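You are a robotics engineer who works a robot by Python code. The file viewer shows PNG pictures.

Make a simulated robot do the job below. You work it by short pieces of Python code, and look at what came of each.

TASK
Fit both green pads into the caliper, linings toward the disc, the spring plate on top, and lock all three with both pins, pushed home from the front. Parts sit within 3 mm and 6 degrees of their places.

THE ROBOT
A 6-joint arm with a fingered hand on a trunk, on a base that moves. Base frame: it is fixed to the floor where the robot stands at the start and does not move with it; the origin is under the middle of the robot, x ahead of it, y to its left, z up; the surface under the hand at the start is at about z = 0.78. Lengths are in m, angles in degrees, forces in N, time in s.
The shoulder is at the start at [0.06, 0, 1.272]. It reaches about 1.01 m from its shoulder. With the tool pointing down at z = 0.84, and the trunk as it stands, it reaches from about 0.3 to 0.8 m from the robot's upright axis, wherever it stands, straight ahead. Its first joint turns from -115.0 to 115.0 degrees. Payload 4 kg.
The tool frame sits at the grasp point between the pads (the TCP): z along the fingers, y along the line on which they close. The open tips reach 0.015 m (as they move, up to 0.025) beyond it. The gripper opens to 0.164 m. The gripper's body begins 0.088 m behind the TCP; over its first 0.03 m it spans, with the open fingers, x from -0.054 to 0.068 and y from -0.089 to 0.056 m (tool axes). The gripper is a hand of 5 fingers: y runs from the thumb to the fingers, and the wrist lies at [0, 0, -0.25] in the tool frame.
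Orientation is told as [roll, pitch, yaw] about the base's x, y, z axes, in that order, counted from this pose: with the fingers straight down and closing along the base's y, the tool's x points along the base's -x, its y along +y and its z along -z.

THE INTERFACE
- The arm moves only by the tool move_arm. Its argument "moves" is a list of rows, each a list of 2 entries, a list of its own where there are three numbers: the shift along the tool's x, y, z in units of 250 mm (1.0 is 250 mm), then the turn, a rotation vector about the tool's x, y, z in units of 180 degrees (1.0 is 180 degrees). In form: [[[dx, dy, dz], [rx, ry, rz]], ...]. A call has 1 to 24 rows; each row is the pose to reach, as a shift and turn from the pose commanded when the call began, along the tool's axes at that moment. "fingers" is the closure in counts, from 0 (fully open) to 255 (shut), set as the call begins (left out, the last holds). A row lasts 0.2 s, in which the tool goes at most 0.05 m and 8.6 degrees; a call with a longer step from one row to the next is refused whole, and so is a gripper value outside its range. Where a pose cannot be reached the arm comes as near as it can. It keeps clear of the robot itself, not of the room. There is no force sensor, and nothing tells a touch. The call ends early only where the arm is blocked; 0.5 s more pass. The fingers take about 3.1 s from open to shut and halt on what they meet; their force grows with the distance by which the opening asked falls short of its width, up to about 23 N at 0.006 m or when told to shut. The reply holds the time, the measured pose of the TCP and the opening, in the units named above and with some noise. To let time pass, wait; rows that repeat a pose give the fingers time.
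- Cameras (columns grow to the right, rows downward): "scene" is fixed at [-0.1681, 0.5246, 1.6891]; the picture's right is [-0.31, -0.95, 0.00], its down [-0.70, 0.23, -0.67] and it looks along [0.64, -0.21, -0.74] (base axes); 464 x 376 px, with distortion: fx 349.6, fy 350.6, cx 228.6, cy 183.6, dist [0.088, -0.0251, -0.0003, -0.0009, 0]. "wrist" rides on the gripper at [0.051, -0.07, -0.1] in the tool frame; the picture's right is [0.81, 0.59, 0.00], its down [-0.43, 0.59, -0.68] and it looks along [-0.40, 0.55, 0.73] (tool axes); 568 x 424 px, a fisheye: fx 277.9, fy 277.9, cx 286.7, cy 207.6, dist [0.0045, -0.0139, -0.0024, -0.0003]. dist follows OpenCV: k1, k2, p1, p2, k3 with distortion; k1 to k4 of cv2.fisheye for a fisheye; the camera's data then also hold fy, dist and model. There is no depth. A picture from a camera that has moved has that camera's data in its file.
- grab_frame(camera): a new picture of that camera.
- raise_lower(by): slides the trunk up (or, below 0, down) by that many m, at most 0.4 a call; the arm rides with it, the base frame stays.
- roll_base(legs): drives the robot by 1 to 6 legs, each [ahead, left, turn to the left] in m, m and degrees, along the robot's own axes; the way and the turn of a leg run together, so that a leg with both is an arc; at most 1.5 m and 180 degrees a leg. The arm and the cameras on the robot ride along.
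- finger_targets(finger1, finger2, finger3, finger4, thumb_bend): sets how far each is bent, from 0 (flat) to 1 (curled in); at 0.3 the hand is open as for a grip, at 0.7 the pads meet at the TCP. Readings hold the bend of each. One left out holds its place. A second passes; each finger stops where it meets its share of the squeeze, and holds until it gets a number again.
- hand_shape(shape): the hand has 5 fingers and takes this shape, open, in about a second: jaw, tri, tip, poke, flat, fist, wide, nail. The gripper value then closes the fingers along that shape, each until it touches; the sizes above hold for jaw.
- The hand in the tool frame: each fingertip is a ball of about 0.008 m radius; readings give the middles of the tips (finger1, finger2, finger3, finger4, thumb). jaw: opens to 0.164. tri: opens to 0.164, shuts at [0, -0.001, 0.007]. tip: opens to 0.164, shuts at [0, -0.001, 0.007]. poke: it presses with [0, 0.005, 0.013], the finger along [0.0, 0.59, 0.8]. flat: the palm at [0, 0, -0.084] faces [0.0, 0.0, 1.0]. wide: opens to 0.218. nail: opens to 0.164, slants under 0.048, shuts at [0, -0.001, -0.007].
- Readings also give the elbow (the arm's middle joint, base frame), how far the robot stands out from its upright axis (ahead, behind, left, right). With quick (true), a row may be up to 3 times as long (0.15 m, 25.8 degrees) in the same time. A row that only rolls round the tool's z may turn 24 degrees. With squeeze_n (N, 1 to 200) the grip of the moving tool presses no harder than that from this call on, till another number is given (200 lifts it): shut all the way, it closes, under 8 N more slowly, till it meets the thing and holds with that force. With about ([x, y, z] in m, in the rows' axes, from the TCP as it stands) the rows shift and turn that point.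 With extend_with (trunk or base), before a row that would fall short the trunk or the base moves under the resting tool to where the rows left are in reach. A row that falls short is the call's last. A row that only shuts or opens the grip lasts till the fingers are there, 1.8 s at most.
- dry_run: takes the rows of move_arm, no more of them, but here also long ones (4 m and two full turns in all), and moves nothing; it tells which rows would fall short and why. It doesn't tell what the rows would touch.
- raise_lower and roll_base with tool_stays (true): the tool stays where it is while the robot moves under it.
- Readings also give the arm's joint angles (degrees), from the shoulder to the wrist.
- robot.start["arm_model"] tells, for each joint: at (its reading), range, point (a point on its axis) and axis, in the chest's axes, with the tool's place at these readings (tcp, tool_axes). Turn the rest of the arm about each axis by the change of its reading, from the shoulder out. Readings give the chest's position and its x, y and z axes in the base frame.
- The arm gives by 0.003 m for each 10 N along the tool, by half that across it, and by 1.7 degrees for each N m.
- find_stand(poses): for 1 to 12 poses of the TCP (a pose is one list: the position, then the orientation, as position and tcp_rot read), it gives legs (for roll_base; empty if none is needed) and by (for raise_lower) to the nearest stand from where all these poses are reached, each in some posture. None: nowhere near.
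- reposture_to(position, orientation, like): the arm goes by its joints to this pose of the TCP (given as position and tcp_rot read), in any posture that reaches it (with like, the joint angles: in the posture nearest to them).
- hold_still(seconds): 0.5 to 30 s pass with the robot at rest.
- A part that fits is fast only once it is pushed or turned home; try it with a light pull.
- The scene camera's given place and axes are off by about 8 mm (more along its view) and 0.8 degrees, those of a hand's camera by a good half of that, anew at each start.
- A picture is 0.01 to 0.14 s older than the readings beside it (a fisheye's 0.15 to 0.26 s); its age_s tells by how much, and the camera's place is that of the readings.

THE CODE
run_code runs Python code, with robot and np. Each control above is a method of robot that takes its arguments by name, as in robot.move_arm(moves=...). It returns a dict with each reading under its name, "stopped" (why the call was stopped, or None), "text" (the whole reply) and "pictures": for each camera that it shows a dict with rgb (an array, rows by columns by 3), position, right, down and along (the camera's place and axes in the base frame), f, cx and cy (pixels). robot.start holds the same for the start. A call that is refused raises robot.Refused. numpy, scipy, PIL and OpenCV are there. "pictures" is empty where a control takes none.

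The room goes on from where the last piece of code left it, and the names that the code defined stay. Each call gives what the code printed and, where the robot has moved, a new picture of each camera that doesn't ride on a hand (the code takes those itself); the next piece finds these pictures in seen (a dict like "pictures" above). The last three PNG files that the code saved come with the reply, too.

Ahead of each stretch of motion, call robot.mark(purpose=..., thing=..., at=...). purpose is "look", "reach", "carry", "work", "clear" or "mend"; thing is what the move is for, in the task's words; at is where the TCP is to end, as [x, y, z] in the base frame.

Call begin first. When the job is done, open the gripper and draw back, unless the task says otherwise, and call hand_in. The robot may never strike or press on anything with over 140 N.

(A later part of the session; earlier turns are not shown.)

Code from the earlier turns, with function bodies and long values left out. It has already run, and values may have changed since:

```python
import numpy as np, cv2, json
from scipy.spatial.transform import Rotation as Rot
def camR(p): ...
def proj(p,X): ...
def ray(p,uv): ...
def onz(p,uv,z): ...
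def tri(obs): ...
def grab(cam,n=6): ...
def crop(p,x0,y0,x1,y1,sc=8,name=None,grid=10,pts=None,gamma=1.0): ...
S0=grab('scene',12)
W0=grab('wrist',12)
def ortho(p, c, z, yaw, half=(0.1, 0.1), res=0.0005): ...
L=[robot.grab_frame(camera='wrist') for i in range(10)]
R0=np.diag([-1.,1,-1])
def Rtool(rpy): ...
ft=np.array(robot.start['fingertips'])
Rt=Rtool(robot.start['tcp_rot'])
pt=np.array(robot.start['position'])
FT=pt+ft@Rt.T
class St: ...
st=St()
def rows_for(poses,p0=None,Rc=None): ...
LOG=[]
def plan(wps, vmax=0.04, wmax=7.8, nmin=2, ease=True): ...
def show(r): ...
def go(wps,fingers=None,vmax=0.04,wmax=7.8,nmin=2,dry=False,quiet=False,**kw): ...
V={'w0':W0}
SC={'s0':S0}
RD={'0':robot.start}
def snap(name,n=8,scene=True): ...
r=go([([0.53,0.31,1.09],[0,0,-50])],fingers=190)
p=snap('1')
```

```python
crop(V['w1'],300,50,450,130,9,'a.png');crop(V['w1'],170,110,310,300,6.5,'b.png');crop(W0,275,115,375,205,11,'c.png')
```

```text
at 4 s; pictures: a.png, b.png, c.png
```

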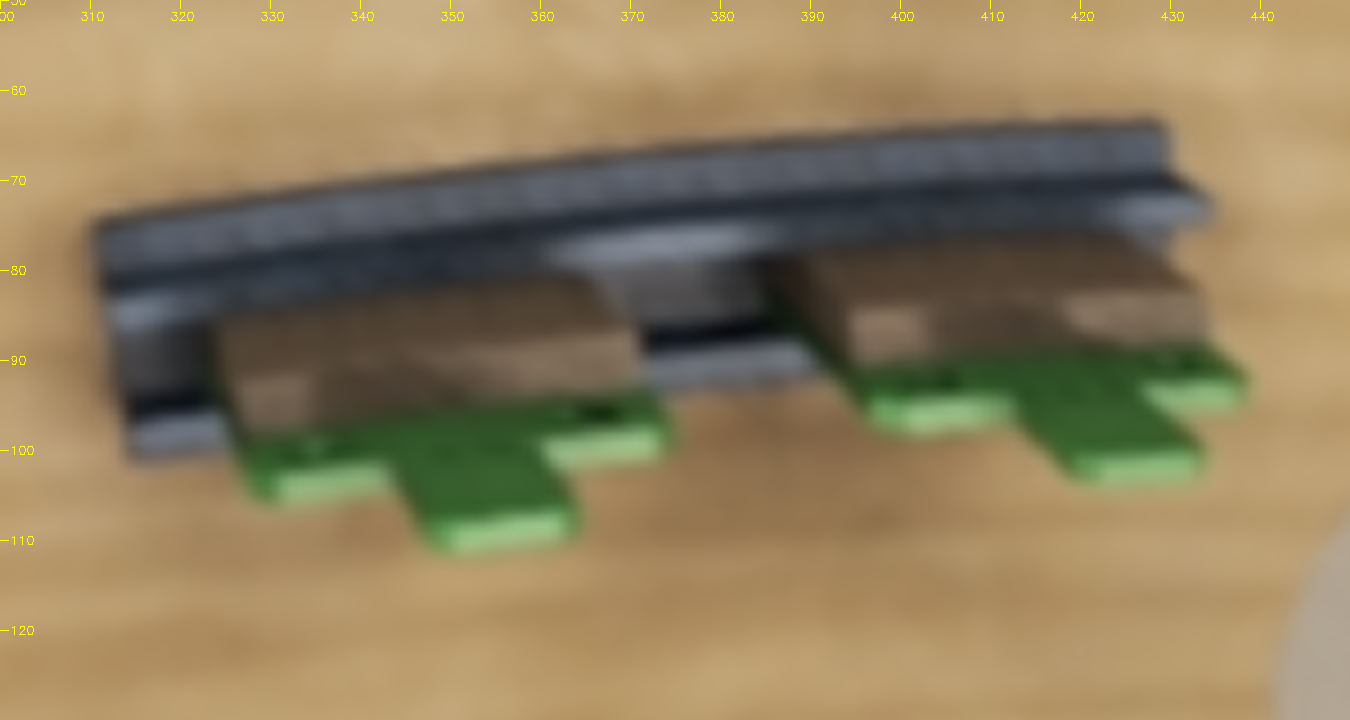

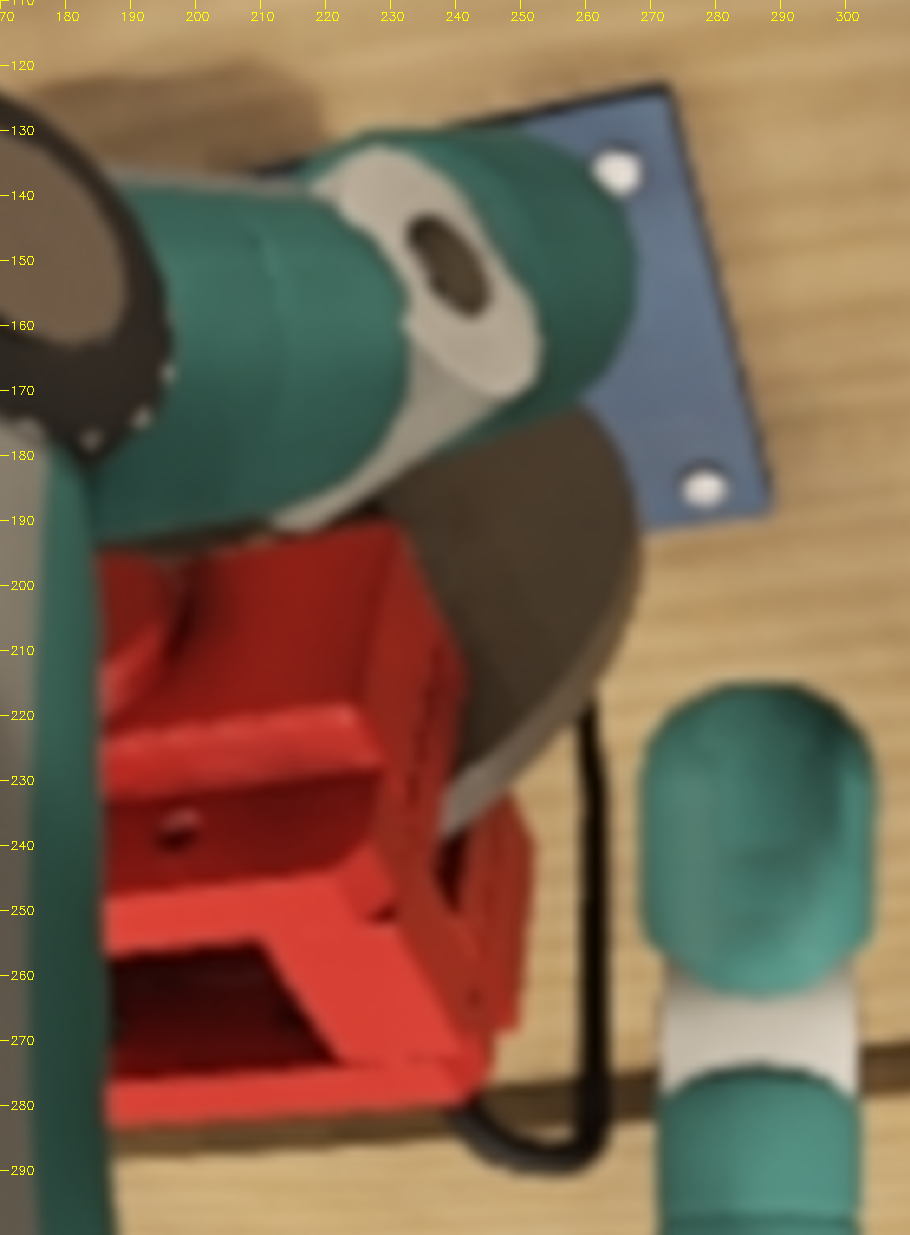

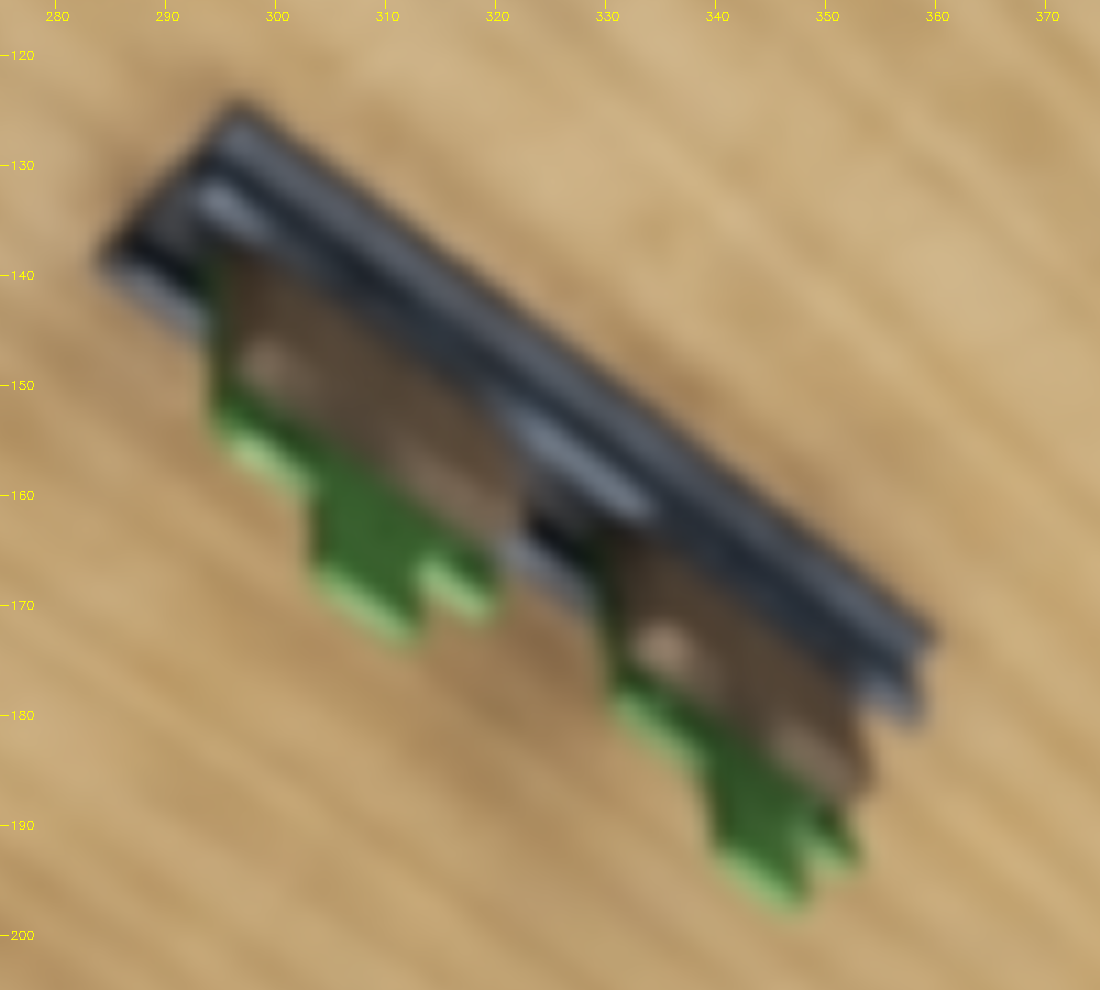

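```python
from scipy.optimize import least_squares
OBS={ # point: {view:(u,v)}
'boltL':{'s0':(222.5,171.8),'w0':(236.3,132.5),'w1':(265.1,136.6)},
'boltR':{'s0':(262.3,152),'w0':(162,87)},
'boltFL':{'s0':(207.4,155.5),'w1':(278.4,185.2)},
'corner':{'s0':(221.3,177.3),'w0':(247.5,129),'w1':(272.6,124.2)},
'cornerFL':{'s0':(202,156.2),'w1':(289,189)},
'winNL':{'s0':(232,113.3),'w0':(174.8,193),'w1':(210,254.3)},
'winFL':{'s0':(225.5,107.7),'w0':(166.5,208),'w1':(222.6,274)},
'holeL':{'s0':(237.7,117.7),'w0':(175.5,176),'w1':(197.5,237.7)},
'tab1':{'s0':(168.3,195.8),'w0':(344,194.8),'w1':(426.2,101.7)},
'tab2':{'s0':(196,182.5),'w0':(308.3,170),'w1':(356,108.9)},
'rackR':{'s0':(214.3,199.7),'w0':(296.5,124),'w1':(310,74.5)},
'rackL':{'s0':(163,226.8),'w0':(360.5,172.6),'w1':(429.5,63.2)},
'pinLtip':{'s0':(298,143),'w0':(116,39.5),'w1':(103,158.3)},
'pinRtip':{'s0':(309,137.3),'w0':(95.5,29.5),'w1':(85.3,165)},
}
def adj(p,x,y=None):
    q=dict(p);R=camR(p)
    U,_,Vt=np.linalg.svd(R);R=U@Vt
    pos=np.array(p['position'])+R.T@x[:3]; R2=Rot.from_rotvec(x[3:6]).as_matrix()@R
    if y is not None:
        pos=pos+y[:3];R2=R2@Rot.from_rotvec(y[3:6]).as_matrix()
    q['position']=pos;q['right'],q['down'],q['along']=R2;return q
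CAL={'w':np.zeros(6),'s':np.zeros(6),'v':{}}
def cam(n):
    if n[0]=='w': return adj(V[n],CAL['w'],CAL['v'].get(n))
    return adj(SC[n],CAL['s'])
KNOWN=[] # (view, X, uv, sigma)
PT={}
def BA(verbose=True,sp=0.0004,sr=0.08):
    names=[k for k in OBS if len(OBS[k])>=2]
    views=sorted({v for k in names for v in OBS[k] if v[0]=='w'})
    X0=[tri([(cam(v),uv) for v,uv in OBS[k].items()])[0] for k in names]
    x0=np.r_[CAL['w'],CAL['s'],np.zeros(6*len(views)),np.ravel(X0)]
    byv={}
    for i,k in enumerate(names):
        for v,uv in OBS[k].items(): byv.setdefault(v,[]).append((i,uv))
    def res(x,det=False):
        r=[x[:3]/0.004,x[3:6]/np.radians(0.45),x[6:9]/0.008,x[9:12]/np.radians(0.8)]
        Y=x[12:12+6*len(views)].reshape(-1,6);X=x[12+6*len(views):].reshape(-1,3)
        r+= [Y[:,:3].ravel()/sp,Y[:,3:].ravel()/np.radians(sr)];D={}
        for v,l in byv.items():
            c=adj(V[v],x[:6],Y[views.index(v)]) if v[0]=='w' else adj(SC[v],x[6:12])
            e=proj(c,X[[i for i,_ in l]])-np.array([uv for _,uv in l]);r.append(e.ravel()/0.45)
            for (i,_),ee in zip(l,e):D.setdefault(names[i],{})[v]=ee.round(1).tolist()
        for v,Xk,uv,sg in KNOWN:
            c=adj(V[v],x[:6]) if v[0]=='w' else adj(SC[v],x[6:12])
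            e=proj(c,Xk)[0]-uv;r.append(e/sg);D.setdefault('known',[]).append((v,e.round(1).tolist()))
        return D if det else np.concatenate(r)
    s=least_squares(res,x0,x_scale=0.001,loss='soft_l1',f_scale=2)
    x=s.x;CAL['w']=x[:6];CAL['s']=x[6:12]
    CAL['v']={v:x[12+6*i:18+6*i] for i,v in enumerate(views)}
    cov=np.sqrt(np.diag(np.linalg.inv(s.jac.T@s.jac)));o=12+6*len(views)
    D=res(x,True)
    print('wrist',(x[:3]*1e3).round(1),np.degrees(x[3:6]).round(2),'+-',(cov[:3]*1e3).round(1),np.degrees(cov[3:6]).round(2),'scene',(x[6:9]*1e3).round(1),np.degrees(x[9:12]).round(2))
    for i,k in enumerate(names):
        PT[k]=x[o+3*i:o+3*i+3]
        if verbose: print(k,PT[k].round(4),(cov[o+3*i:o+3*i+3]*1e3).round(1),D[k])
    if verbose: print(D.get('known'))
BA()
```

```text
wrist [-0.8  2.8 -0.9] [ 0.03  0.01 -0.07] +- [2.1 3.3 3.3] [0.24 0.28 0.35] scene [3.  6.6 8.5] [-0.    0.37 -0.7 ]
boltL [0.6555 0.2823 0.7981] [2.2 1.7 6.5] {'s0': [0.0, -0.2], 'w0': [-0.0, -0.1], 'w1': [0.1, -0.0]}
boltR [0.7019 0.113  0.7992] [3.5 2.  7.5] {'s0': [0.1, 0.0], 'w0': [0.0, 0.0]}
boltFL [0.756  0.3084 0.7937] [6.4 2.  9.7] {'s0': [0.1, 0.1], 'w1': [0.0, 0.1]}
corner [0.6359 0.2928 0.7914] [2.1 1.7 6.5] {'s0': [0.1, 0.2], 'w0': [-0.0, 0.2], 'w1': [-0.1, -0.0]}
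cornerFL [0.767  0.3283 0.7886] [6.7 2.1 9.8] {'s0': [-0.4, -0.3], 'w1': [-0.1, -0.2]}
winNL [0.6887 0.2342 1.01  ] [1.7 1.8 4.7] {'s0': [0.1, 0.3], 'w0': [0.1, -0.2], 'w1': [0.0, 0.2]}
winFL [0.7233 0.2447 1.0111] [2.  1.9 4.8] {'s0': [0.0, 0.0], 'w0': [-0.1, 0.6], 'w1': [-0.1, -0.4]}
holeL [0.675  0.2195 0.9985] [1.6 1.7 4.8] {'s0': [0.2, 0.5], 'w0': [-0.1, 0.3], 'w1': [-0.0, -0.0]}
tab1 [0.5405 0.4881 0.8745] [2.4 2.7 5.8] {'s0': [0.1, 0.0], 'w0': [-0.0, 0.0], 'w1': [0.0, 0.0]}
tab2 [0.5656 0.3958 0.8757] [2.  2.  5.8] {'s0': [-0.1, -0.1], 'w0': [-0.1, -0.1], 'w1': [0.1, -0.1]}
rackR [0.5518 0.3437 0.7865] [1.9 1.8 6.4] {'s0': [0.2, 0.0], 'w0': [0.1, -0.1], 'w1': [0.1, 0.2]}
rackL [0.5009 0.5263 0.7863] [2.6 3.2 6.5] {'s0': [-0.2, -0.1], 'w0': [0.1, 0.0], 'w1': [-0.1, -0.1]}
pinLtip [ 0.6938 -0.0246  0.8105] [3.  2.8 6.6] {'s0': [-0.1, -0.2], 'w0': [-0.0, -0.2], 'w1': [0.1, -0.0]}
pinRtip [ 0.7096 -0.0779  0.8101] [3.5 3.4 6.9] {'s0': [-0.1, -0.2], 'w0': [0.1, -0.4], 'w1': [0.2, 0.3]}
None
at 4 s; pictures: none, as the robot has not moved
```

```python
r=go([([0.558,0.385,0.99],[0,0,-70]),([0.5655,0.396,0.915],[0,0,-74.5])],fingers=200);print(r['fingertips'])
p=snap('2');print({k:v for k,v in p.items() if k!='rgb'})
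crop(p,0,0,568,424,2.4,'a.png',grid=40,pts=proj(cam('w2'),np.array(list(PT.values()))))
crop(p,200,80,400,240,6.5,'b.png')
```

```text
{'t': 5.7, 'position': [0.5647, 0.3952, 0.9152], 'tcp_rot': [-0.1, 0.0, -74.6], 'grip_width': 0.0366, 'stopped': None, 'joint angles': [-37.9, 58.6, 0.0, 75.8, 0.1, 45.4, 22.4], 'chest position': [0.0025, 0.0032, 1.2721]}
meas-cmd mm [-0.8 -0.8  0.2]
[[0.1096, -0.0344, -0.0082], [0.0144, 0.0208, 0.0055], [-0.0148, 0.0211, 0.0066], [-0.1133, -0.037, -0.0111], [-0.0003, -0.0248, 0.0072]]
{'position': array([0.4837, 0.4243, 1.0153]), 'right': array([0.3492, 0.9371, 0.0015]), 'down': array([ 0.6884, -0.2576,  0.6781]), 'along': array([ 0.6357, -0.2358, -0.735 ]), 'f': 277.9, 'cx': 286.7, 'cy': 207.6, 'fy': 277.9, 'dist': array([ 0.0045, -0.0139, -0.0024, -0.0003]), 'model': 'fisheye', 'age_s': 0.219, 'cmd': (array([0.5655, 0.396 , 0.915 ]), array([  0. ,   0. , -74.5]))}
at 6 s; pictures: scene, a.png, b.png
```

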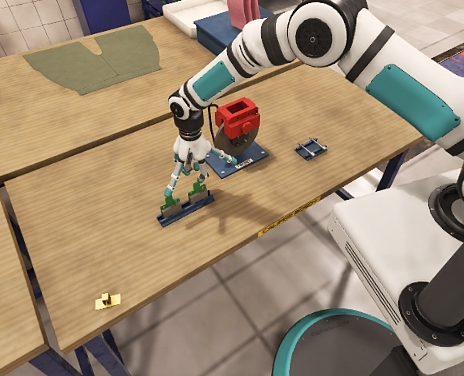

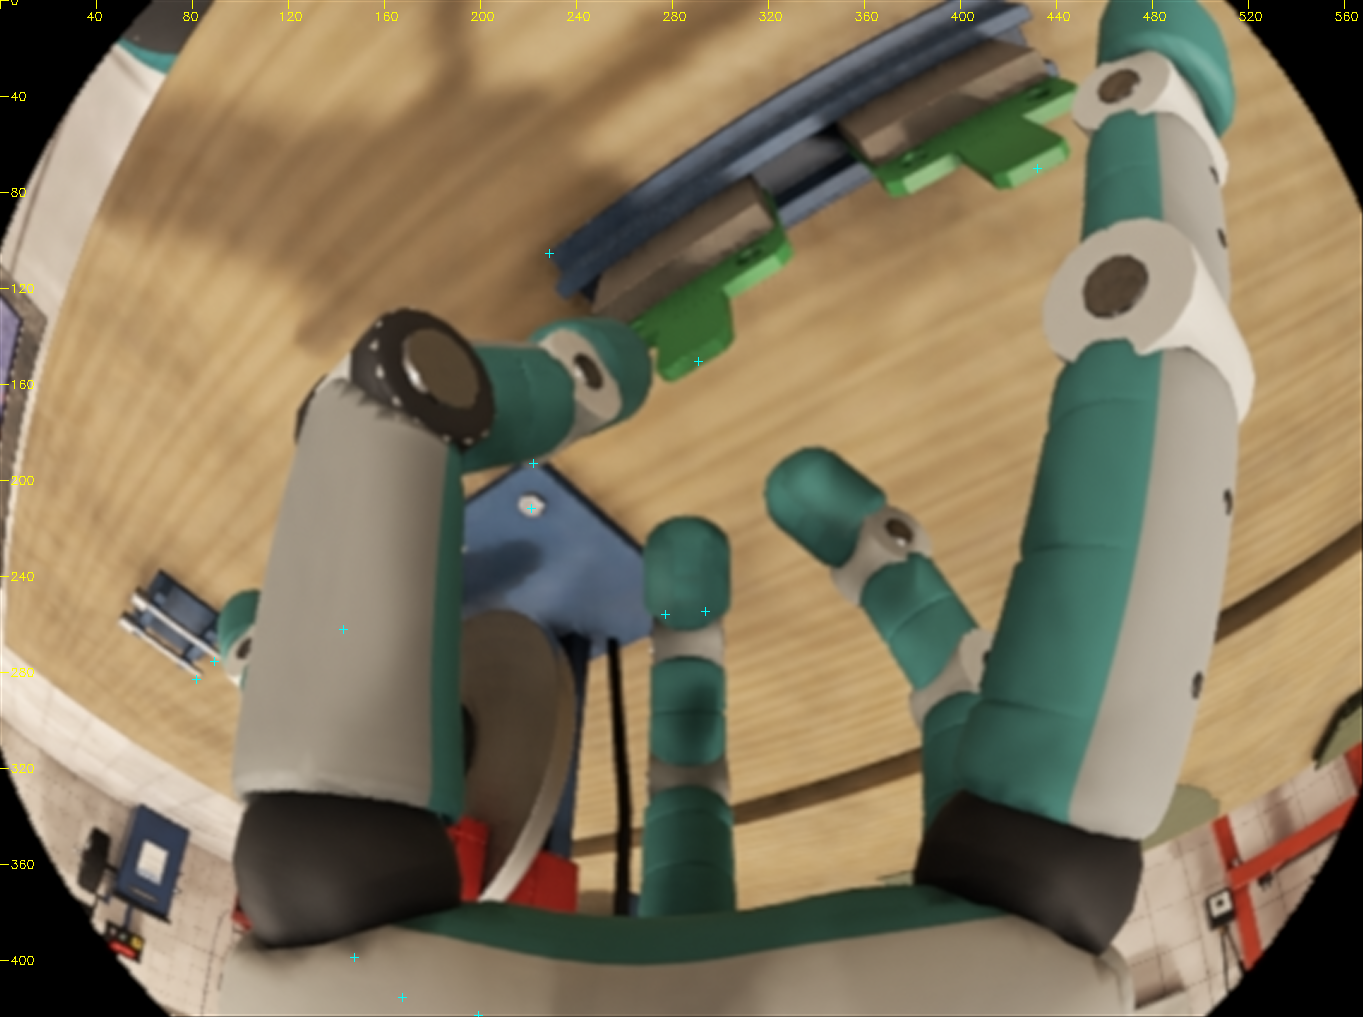

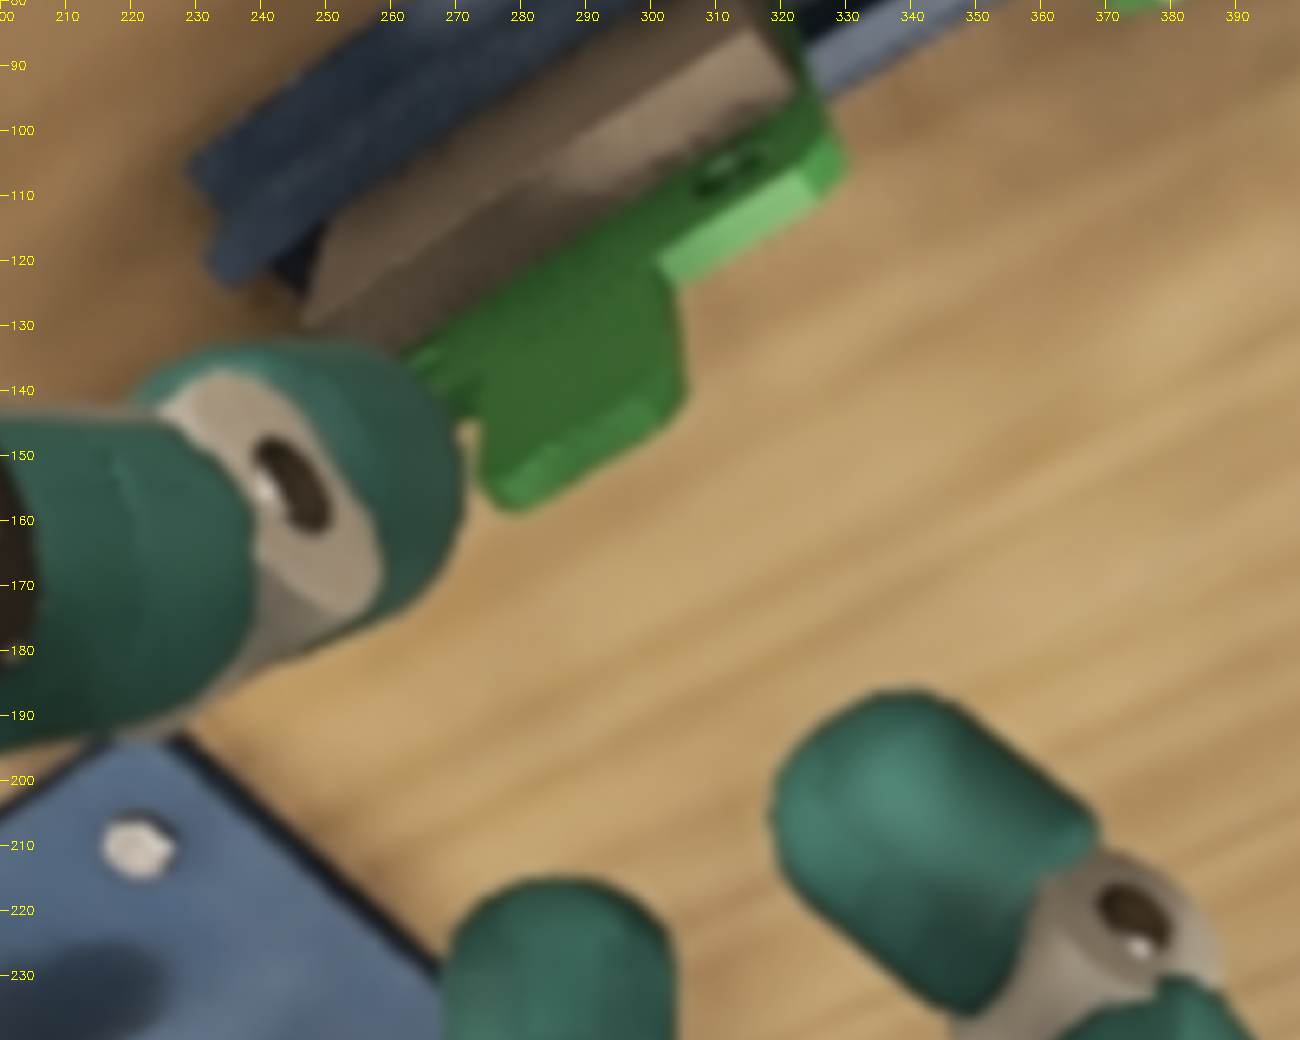

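```python
crop(V['w2'],335,0,460,95,10.5,'a.png',gamma=0.8);crop(V['w2'],225,65,345,170,10.5,'b.png',gamma=0.7);crop(V['w2'],40,225,110,295,12,'c.png')
```

```text
at 6 s; pictures: a.png, b.png, c.png
```

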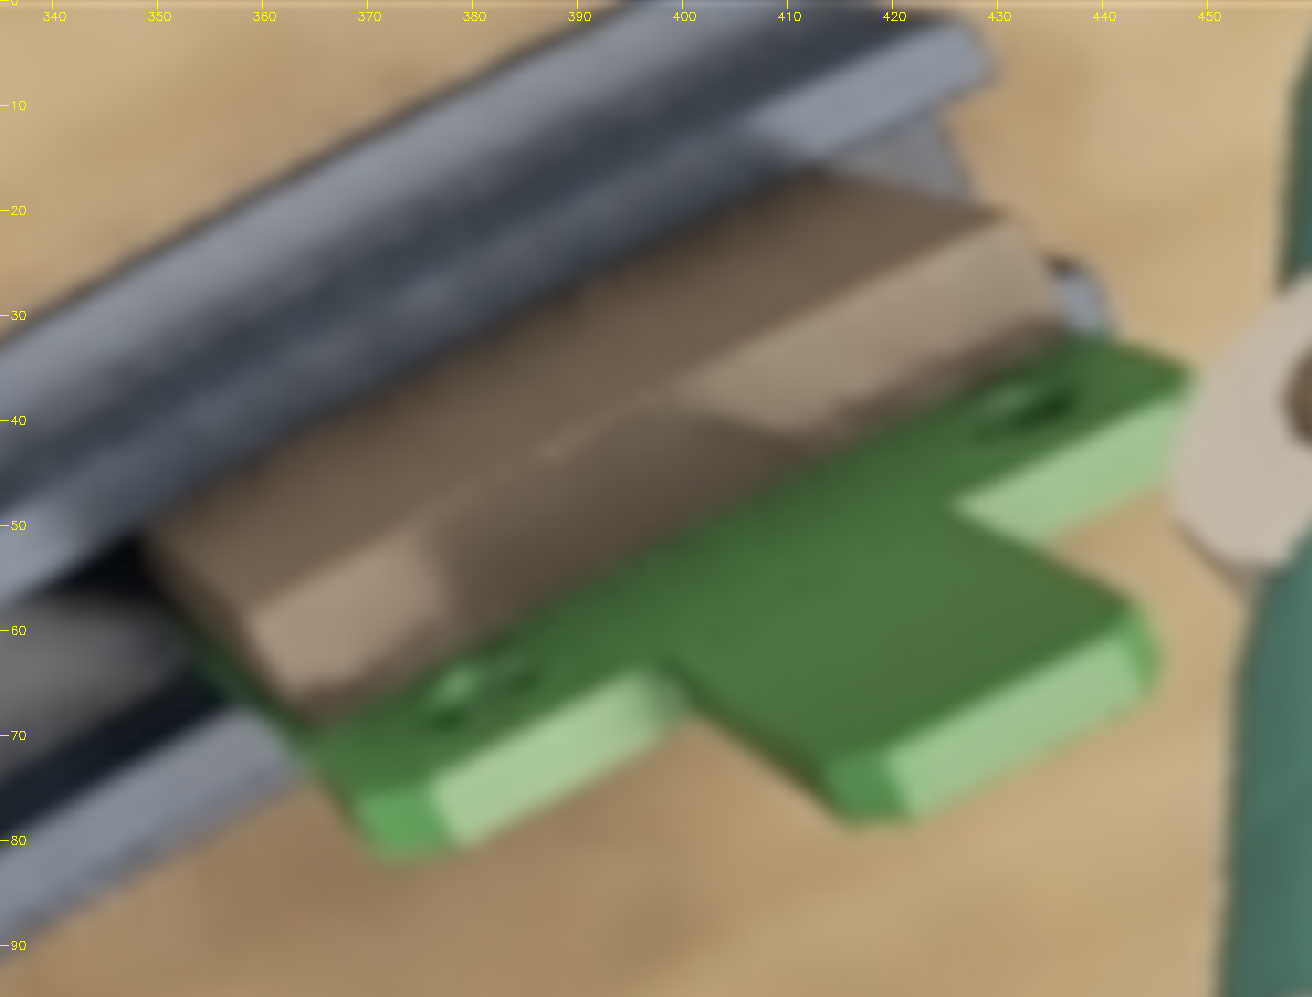

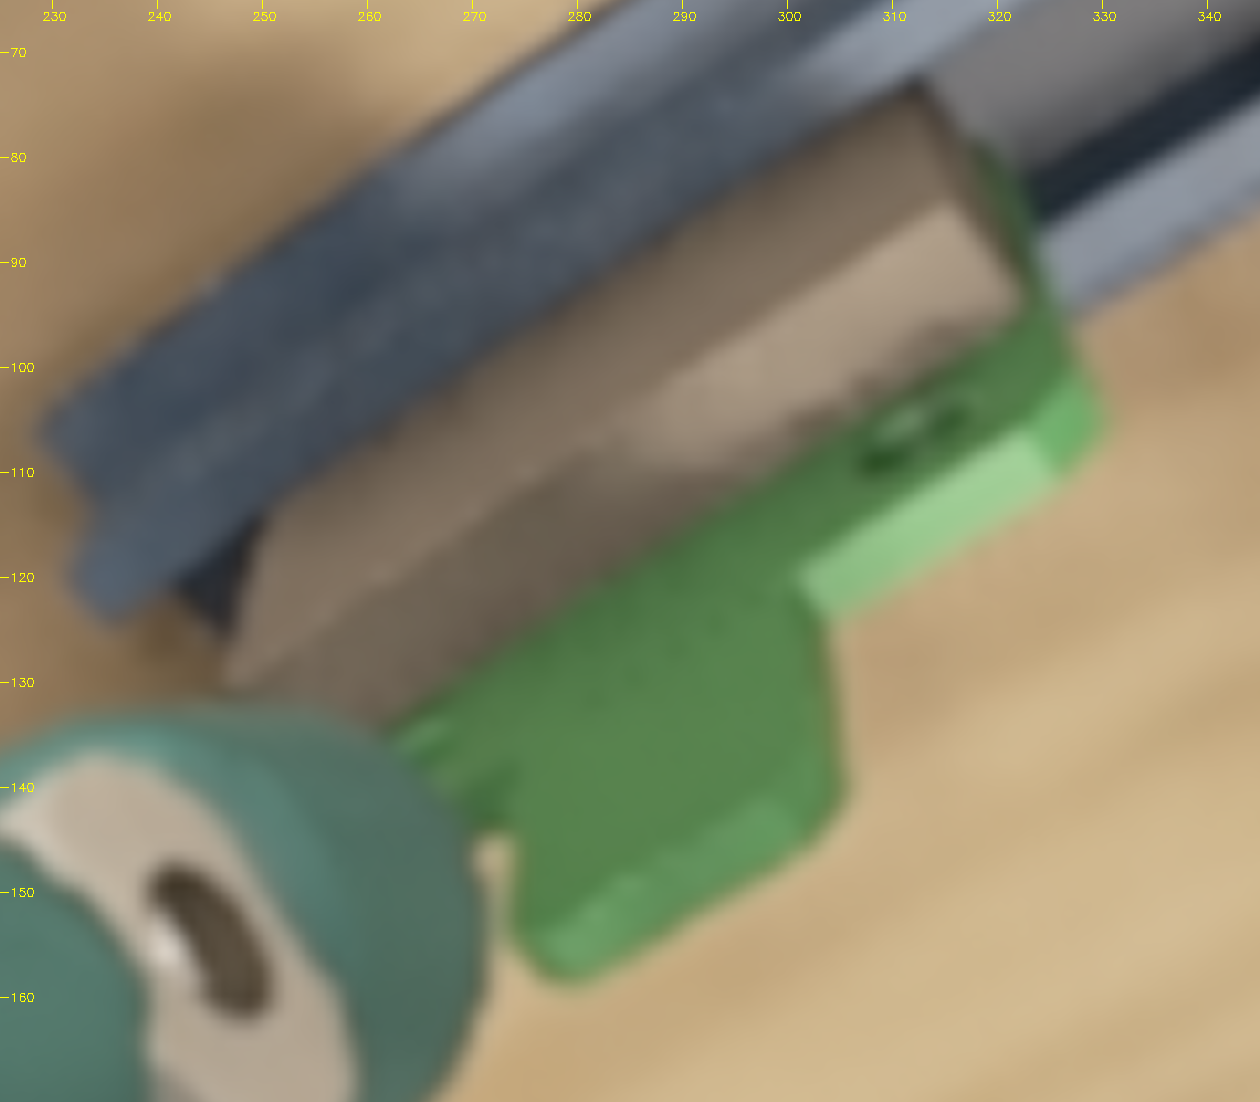

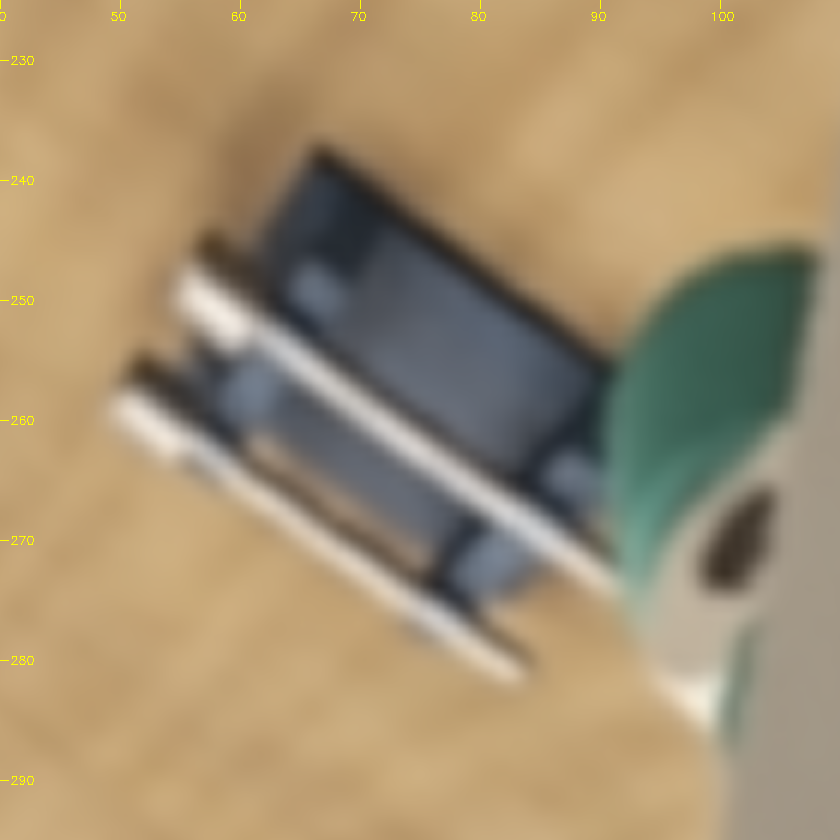

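```python
OBS['tab1']['w2']=(431.6,69.3);OBS['tab2']['w2']=(289,149.6);OBS['boltL']['w2']=(221.2,210.2);OBS['pinRtip']['w2']=(84,281.3)
OBS['l1R']={'w1':(394.5,84.8),'w2':(358.3,58.3)};OBS['l1L']={'w1':(432.8,82.3),'w2':(430.8,20.3)}
OBS['l2R']={'w1':(326.3,92.7),'w2':(246.3,129.8)};OBS['l2L']={'w1':(370.8,86.5),'w2':(315.3,84.3)}
OBS['h1R']={'w1':(403.5,92.3),'w2':(381,66)};OBS['h1L']={'w1':(431,90.5),'w2':(432.3,38.3)};OBS['h2L']={'w1':(366,95.7),'w2':(312,107)}
OBS['sh1L']={'w1':(426.8,93),'w2':(425.7,48.2)};OBS['sh2L']={'w1':(360.2,99.8),'w2':(300.7,119.7)}
BA()
def frame(yaw): 
    c,s=np.cos(np.radians(yaw)),np.sin(np.radians(yaw));return np.array([[c,-s,0],[s,c,0],[0,0,1]])
F=frame(15.5)
for k in ['tab1','l1R','l1L','h1R','h1L','sh1L']: print(k,(F.T@(PT[k]-PT['tab1'])*1e3).round(1))
for k in ['tab1','l2R','l2L','h2L','sh2L','rackR']: print(k,(F.T@(PT[k]-PT['tab2'])*1e3).round(1))
```

```text
wrist [-0.   2.1 -1. ] [ 0.03 -0.03  0.02] +- [1.8 3.  3.1] [0.19 0.26 0.3 ] scene [3.1 5.3 7.9] [ 0.13  0.39 -0.62]
boltL [0.6551 0.283  0.796 ] [1.4 1.3 4.5] {'s0': [0.0, -0.1], 'w0': [0.1, -0.3], 'w1': [0.1, -0.2], 'w2': [0.1, 0.2]}
boltR [0.7026 0.1133 0.7968] [3.3 1.7 6.6] {'s0': [0.0, 0.0], 'w0': [-0.0, 0.0]}
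boltFL [0.7554 0.3095 0.7926] [6.1 1.6 8.8] {'s0': [0.1, 0.0], 'w1': [0.0, 0.0]}
corner [0.6355 0.2936 0.7898] [1.9 1.3 5.4] {'s0': [0.1, 0.2], 'w0': [0.0, 0.2], 'w1': [-0.1, -0.0]}
cornerFL [0.7662 0.3294 0.7876] [6.5 1.7 9.1] {'s0': [-0.4, -0.4], 'w1': [-0.1, -0.2]}
winNL [0.6888 0.2351 1.0088] [1.6 1.3 4.3] {'s0': [0.0, 0.3], 'w0': [0.1, -0.2], 'w1': [0.0, 0.3]}
winFL [0.7234 0.2457 1.0099] [1.9 1.4 4.3] {'s0': [-0.1, -0.0], 'w0': [-0.1, 0.6], 'w1': [-0.2, -0.4]}
holeL [0.675  0.2203 0.9973] [1.6 1.3 4.3] {'s0': [0.2, 0.5], 'w0': [-0.1, 0.3], 'w1': [-0.0, -0.0]}
tab1 [0.5397 0.4888 0.8741] [2.  1.9 4.9] {'s0': [0.1, -0.0], 'w0': [-0.1, 0.2], 'w1': [-0.0, 0.4], 'w2': [-0.1, -0.2]}
tab2 [0.5643 0.3961 0.8759] [1.5 1.3 4.3] {'s0': [0.1, -0.3], 'w0': [0.1, 0.0], 'w1': [-0.1, -0.1], 'w2': [0.1, -0.0]}
rackR [0.551  0.3444 0.7852] [1.7 1.5 5.3] {'s0': [0.2, 0.1], 'w0': [0.2, -0.1], 'w1': [0.0, 0.2]}
rackL [0.4996 0.5269 0.7854] [2.2 2.3 5.3] {'s0': [-0.2, -0.1], 'w0': [0.1, 0.0], 'w1': [-0.2, -0.0]}
pinLtip [ 0.6946 -0.0248  0.8085] [2.8 2.4 5.6] {'s0': [-0.1, -0.3], 'w0': [0.0, -0.2], 'w1': [0.1, -0.0]}
pinRtip [ 0.7143 -0.0812  0.803 ] [2.8 2.5 5.1] {'s0': [0.0, -0.0], 'w0': [-0.2, -0.2], 'w1': [1.0, 0.4], 'w2': [-0.5, -0.2]}
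l1R [0.5348 0.4549 0.8366] [1.9 1.7 5.5] {'w1': [0.0, -0.2], 'w2': [0.0, 0.1]}
l1L [0.5181 0.51   0.8402] [ 2.6  5.3 10.7] {'w1': [0.0, -0.1], 'w2': [-0.0, 0.0]}
l2R [0.5613 0.3639 0.8324] [1.6 1.4 4.4] {'w1': [-0.0, -0.4], 'w2': [0.1, 0.2]}
l2L [0.5441 0.4224 0.8357] [1.8 1.4 4.8] {'w1': [-0.0, 0.3], 'w2': [-0.1, -0.1]}
h1R [0.5406 0.4663 0.8465] [2.1 1.9 5.8] {'w1': [0.0, 0.0], 'w2': [-0.0, -0.0]}
h1L [0.5257 0.4992 0.8596] [2.8 4.7 9.7] {'w1': [0.0, -0.3], 'w2': [0.0, 0.1]}
h2L [0.5557 0.4155 0.8448] [1.8 1.4 4.7] {'w1': [0.0, 0.4], 'w2': [-0.1, -0.2]}
sh1L [0.53   0.4918 0.8637] [2.6 3.7 8.1] {'w1': [-0.0, -0.0], 'w2': [0.0, 0.0]}
sh2L [0.5591 0.4062 0.8519] [1.7 1.4 4.5] {'w1': [-0.0, -0.4], 'w2': [0.1, 0.2]}
None
tab1 [0. 0. 0.]
l1R [-13.7 -31.3 -37.5]
l1L [-15.1  26.2 -33.9]
h1R [ -5.1 -21.9 -27.5]
h1L [-10.6  13.8 -14.4]
sh1L [ -8.6   5.5 -10.4]
tab1 [ 1.1 95.9 -1.8]
l2R [-11.4 -30.2 -43.5]
l2L [-12.4  30.7 -40.2]
h2L [ -3.1  21.  -31.1]
sh2L [ -2.2  11.2 -24. ]
rackR [-26.6 -46.3 -90.7]
at 6 s; pictures: none, as the robot has not moved
```

```python
robot.mark(purpose='reach',thing='green pad',at=[0.566,0.397,0.8715])
r=go([([0.5657,0.3968,0.8715],[0,0,-74.5])],vmax=0.02)
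p=snap('3')
def toolpose_from_cam(p):
    Rm=np.array([[0.809,0.5878,0],[0,0,0],[0,0,0.]]);a=np.array([-0.5878*0.6785,0.809*0.6785,0.7346]);Rm[2]=a;Rm[1]=np.cross(a,Rm[0])
    Rw=camR(p).T@Rm
    return np.array(p['position'])-Rw@np.array([0.0509,-0.07,-0.1]),Rot.from_matrix(Rw@R0).as_euler('xyz',degrees=True)
for n in '0123': print(n,[a.round(4) for a in toolpose_from_cam(V['w'+n])],RD[n]['position'],RD[n]['tcp_rot'])
crop(p,0,0,568,424,2.4,'a.png',grid=40,pts=proj(cam('w3'),np.array(list(PT.values()))))
crop(p,200,100,400,270,6.5,'b.png',gamma=0.75)
```

```text
{'t': 6.9, 'position': [0.5665, 0.3964, 0.872], 'tcp_rot': [-0.1, 0.0, -74.5], 'grip_width': 0.0366, 'stopped': None, 'joint angles': [-37.9, 64.0, 0.0, 72.7, 0.1, 43.1, 22.4], 'chest position': [0.0026, 0.0033, 1.2721]}
meas-cmd mm [ 0.8 -0.4  0.5]
0 [array([0.4767, 0.2072, 1.1893]), array([-0.1385,  0.1503,  0.0645])] [0.4758, 0.2076, 1.1903] [-0.1, 0.1, -0.1]
1 [array([0.5301, 0.3089, 1.0907]), array([ -0.3352,   0.1518, -50.0449])] [0.5299, 0.3088, 1.0908] [-0.2, 0.1, -50.1]
2 [array([0.5648, 0.3942, 0.9152]), array([ 2.17000e-02,  8.81000e-02, -7.44375e+01])] [0.5647, 0.3952, 0.9152] [-0.1, 0.0, -74.6]
3 [array([0.5661, 0.3958, 0.872 ]), array([-4.44000e-02,  1.40600e-01, -7.44856e+01])] [0.5665, 0.3964, 0.872] [-0.1, 0.0, -74.5]
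at 7 s; pictures: scene, a.png, b.png
```

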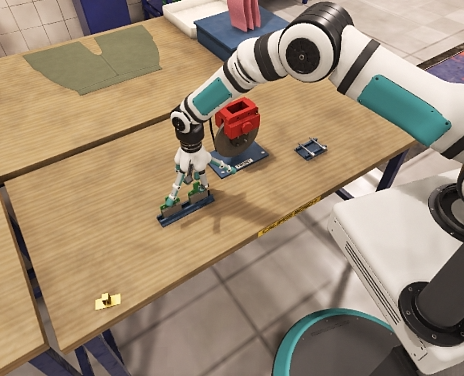

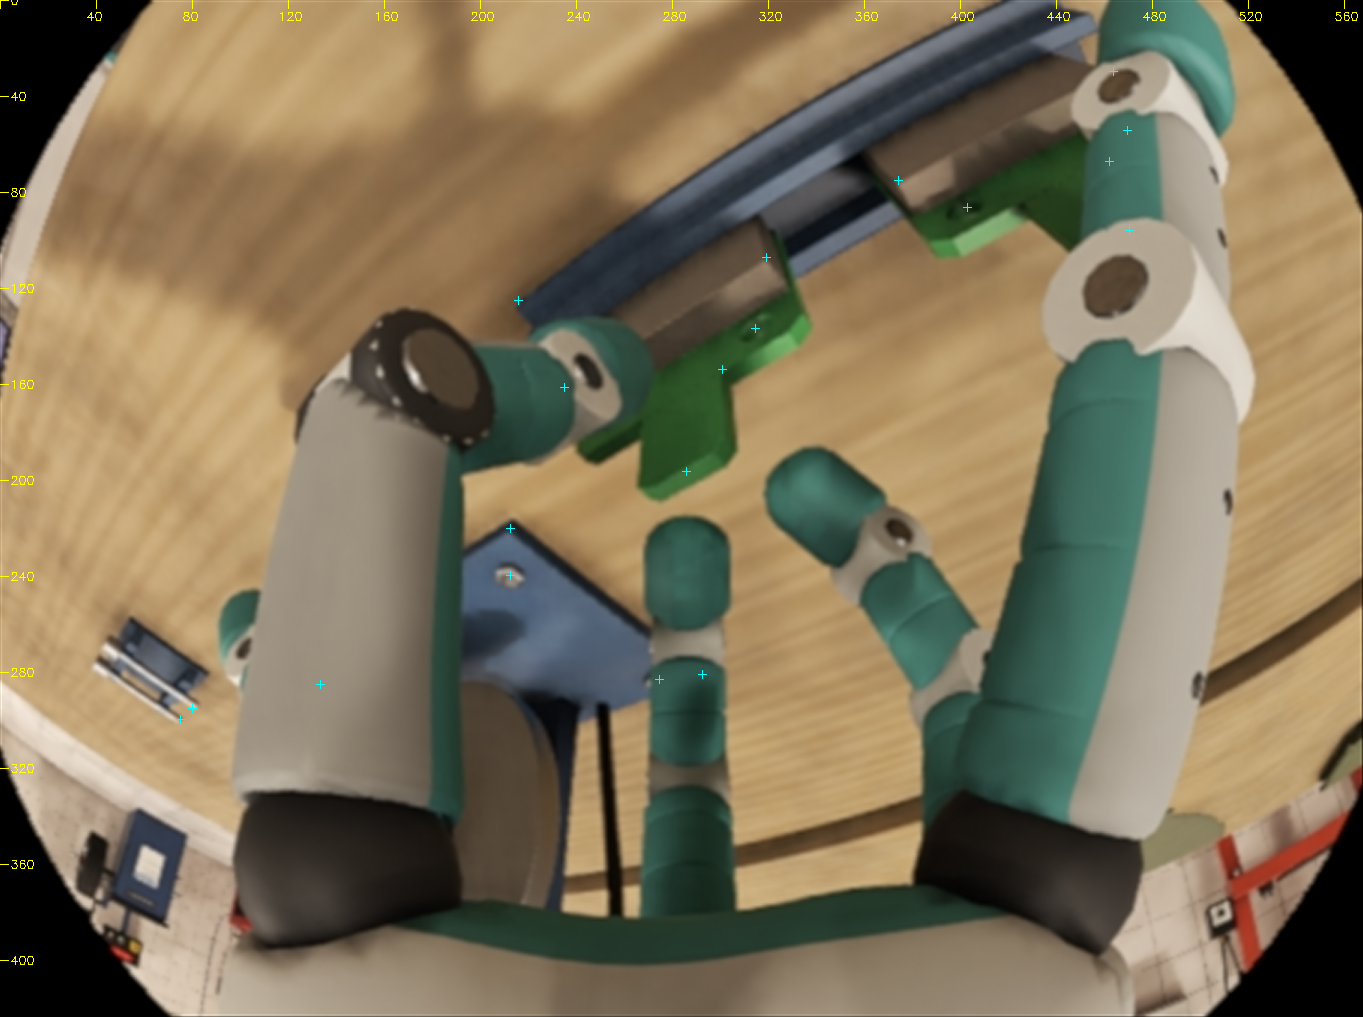

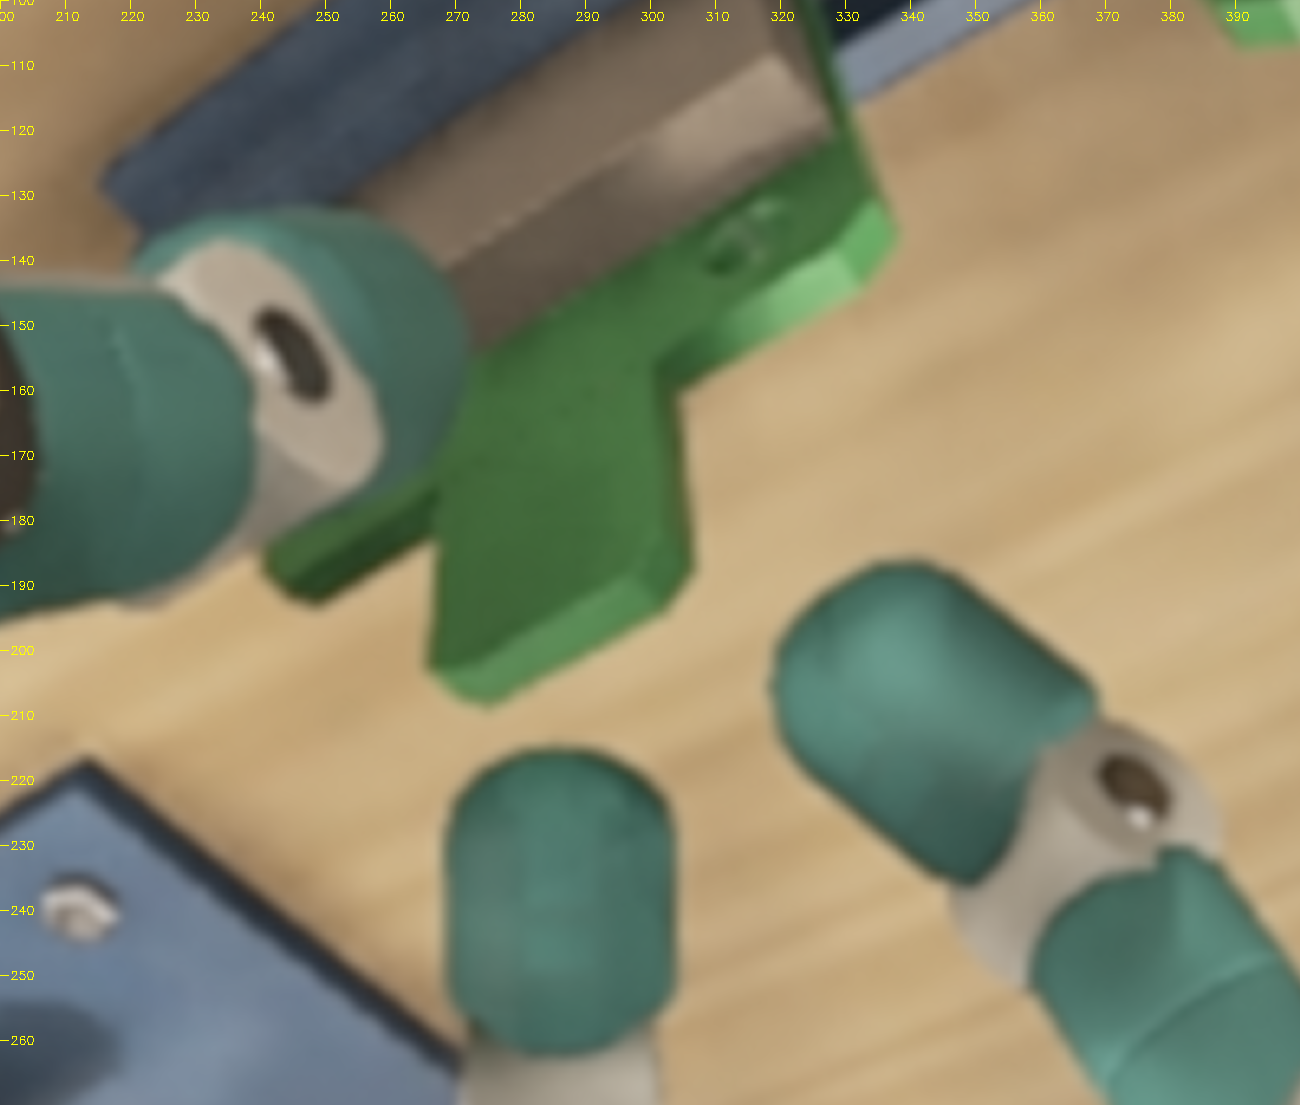

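```python
OBS['tab2']['w3']=(286.4,198.4);OBS['l2L']['w3']=(319,108.3);OBS['h2L']['w3']=(314.3,136.8);OBS['sh2L']['w3']=(300.5,156);OBS['boltL']['w3']=(212,240.3);OBS['corner']['w3']=(212.5,220.2)
OBS['rackR']['w2']=(228.4,106);OBS['rackR']['w3']=(215.2,127.8)
BA(False)
for k in ['tab2','l2R','l2L','h2L','sh2L','rackR']: print(k,PT[k].round(4),(F.T@(PT[k]-PT['tab2'])*1e3).round(1))
def hold(fingers,n=1,**kw):
    r=robot.move_arm(moves=[[[0,0,0],[0,0,0]]]*n,fingers=int(fingers),**kw);st.r=r;show(r);print(r['fingertips'],r['bend']);return r
r=hold(255)
p=snap('4')
crop(p,200,100,400,270,6.5,'b.png',gamma=0.75)
```

```text
wrist [-0.2  2.1 -1.2] [ 0.09 -0.02  0.01] +- [1.7 3.  3.1] [0.18 0.25 0.28] scene [2.7 5.1 9.6] [ 0.1   0.37 -0.64]
tab2 [0.5644 0.396  0.8766] [0. 0. 0.]
l2R [0.5613 0.3637 0.833 ] [-11.6 -30.3 -43.6]
l2L [0.5442 0.4221 0.8363] [-12.5  30.6 -40.3]
h2L [0.5559 0.4152 0.8443] [ -3.1  20.8 -32.3]
sh2L [0.5589 0.406  0.8534] [ -2.6  11.1 -23.2]
rackR [0.5517 0.3439 0.7874] [-26.2 -46.8 -89.2]
{'t': 9.7, 'position': [0.5662, 0.3963, 0.8726], 'tcp_rot': [-0.1, 0.0, -74.5], 'grip_width': 0.0002, 'stopped': None, 'joint angles': [-38.0, 63.8, 0.0, 73.1, 0.1, 42.9, 22.4], 'chest position': [0.0028, 0.0034, 1.2721]}
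[[0.0999, -0.0333, -0.0004], [0.0055, 0.0078, 0.0074], [-0.0061, 0.0086, 0.0067], [-0.0905, -0.029, 0.004], [-0.0008, -0.0071, 0.0055]] [0.16, 0.69, 0.69, 0.26, 0.7]
at 10 s; pictures: scene, b.png
```

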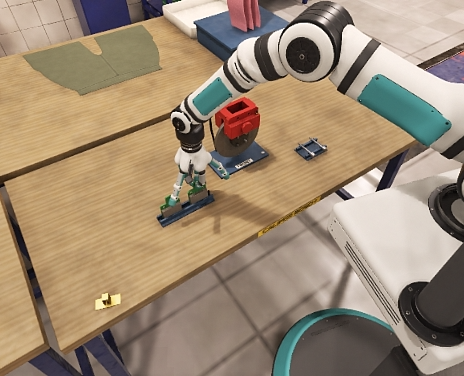

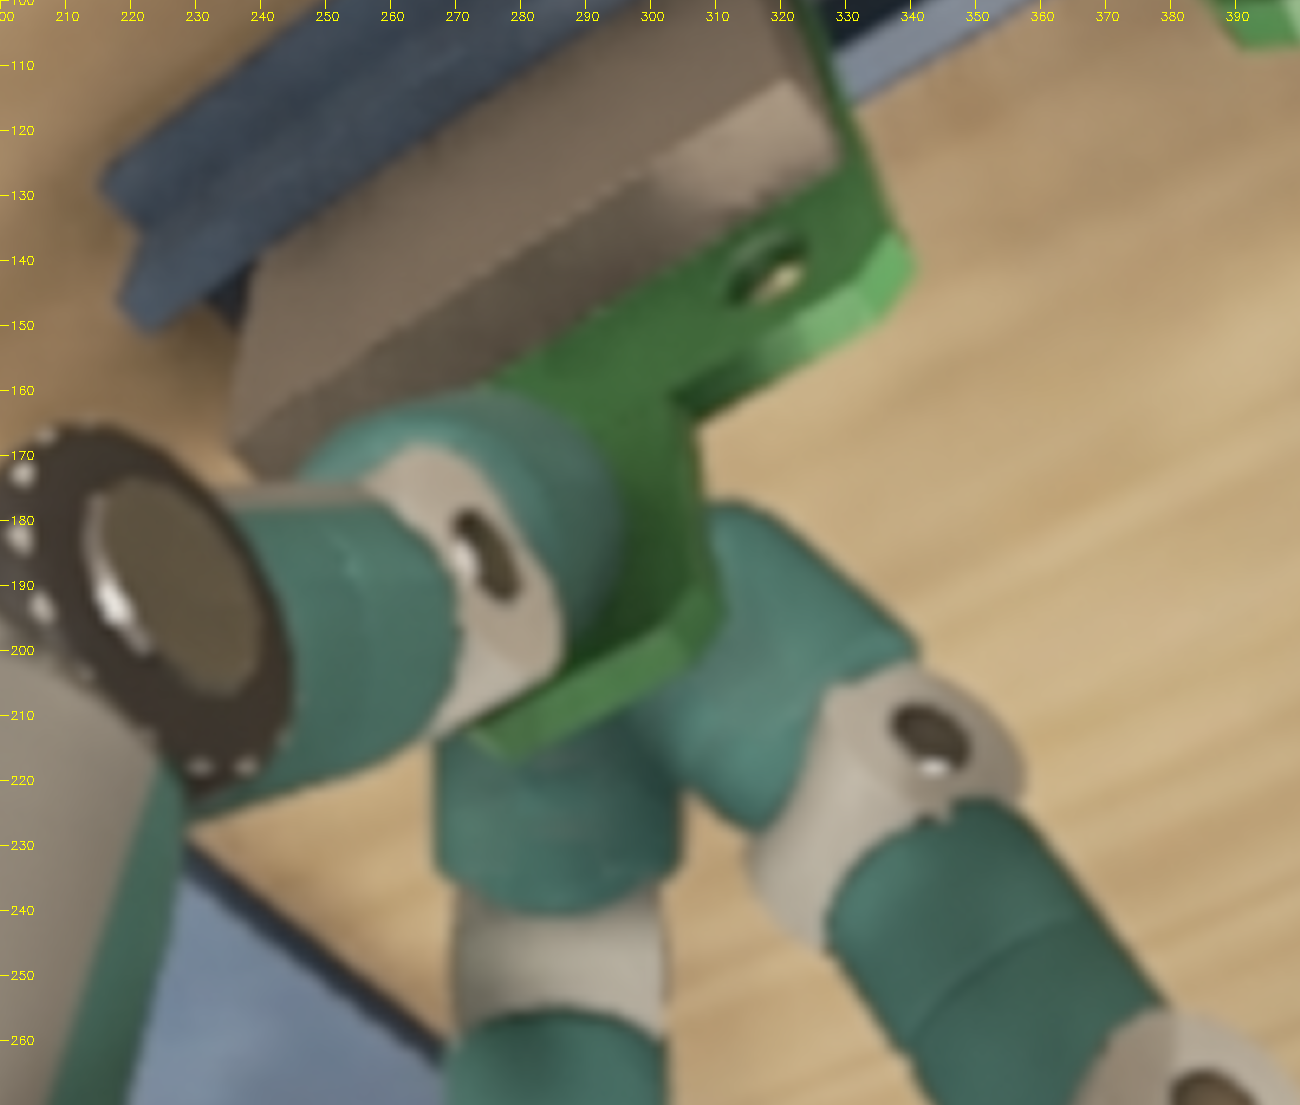

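```python
print(onz(cam('s0'),[(242,100.3),(225.5,107.7),(232,113.3)],1.0095))
robot.mark(purpose='carry',thing='green pad',at=[0.730,0.211,1.03])
r=go([([0.5657,0.3968,0.90],[0,0,-74.5]),([0.5657,0.3968,0.94],[0,0,-74.5])],vmax=0.018);print(r['fingertips'],r['bend'])
p=snap('5')
crop(p,0,0,568,424,2.4,'a.png',grid=40)
crop(p,200,60,380,250,6.5,'b.png',gamma=0.75)
```

```text
[[0.74473    0.18163675 1.0095    ]
 [0.72448583 0.24492374 1.0095    ]
 [0.68999138 0.23467732 1.0095    ]]
{'t': 11.1, 'position': [0.5676, 0.3953, 0.9405], 'tcp_rot': [-0.1, 0.0, -74.5], 'grip_width': 0.0002, 'stopped': None, 'joint angles': [-37.9, 56.0, 0.0, 76.4, 0.1, 47.4, 22.4], 'chest position': [0.0026, 0.0034, 1.272]}
meas-cmd mm [ 1.9 -1.5  0.5]
[[0.0999, -0.0333, -0.0004], [0.0055, 0.0078, 0.0074], [-0.0064, 0.0086, 0.0083], [-0.0909, -0.0289, 0.0051], [-0.0008, -0.0071, 0.0055]] [0.16, 0.69, 0.69, 0.27, 0.7]
at 11 s; pictures: scene, a.png, b.png
```

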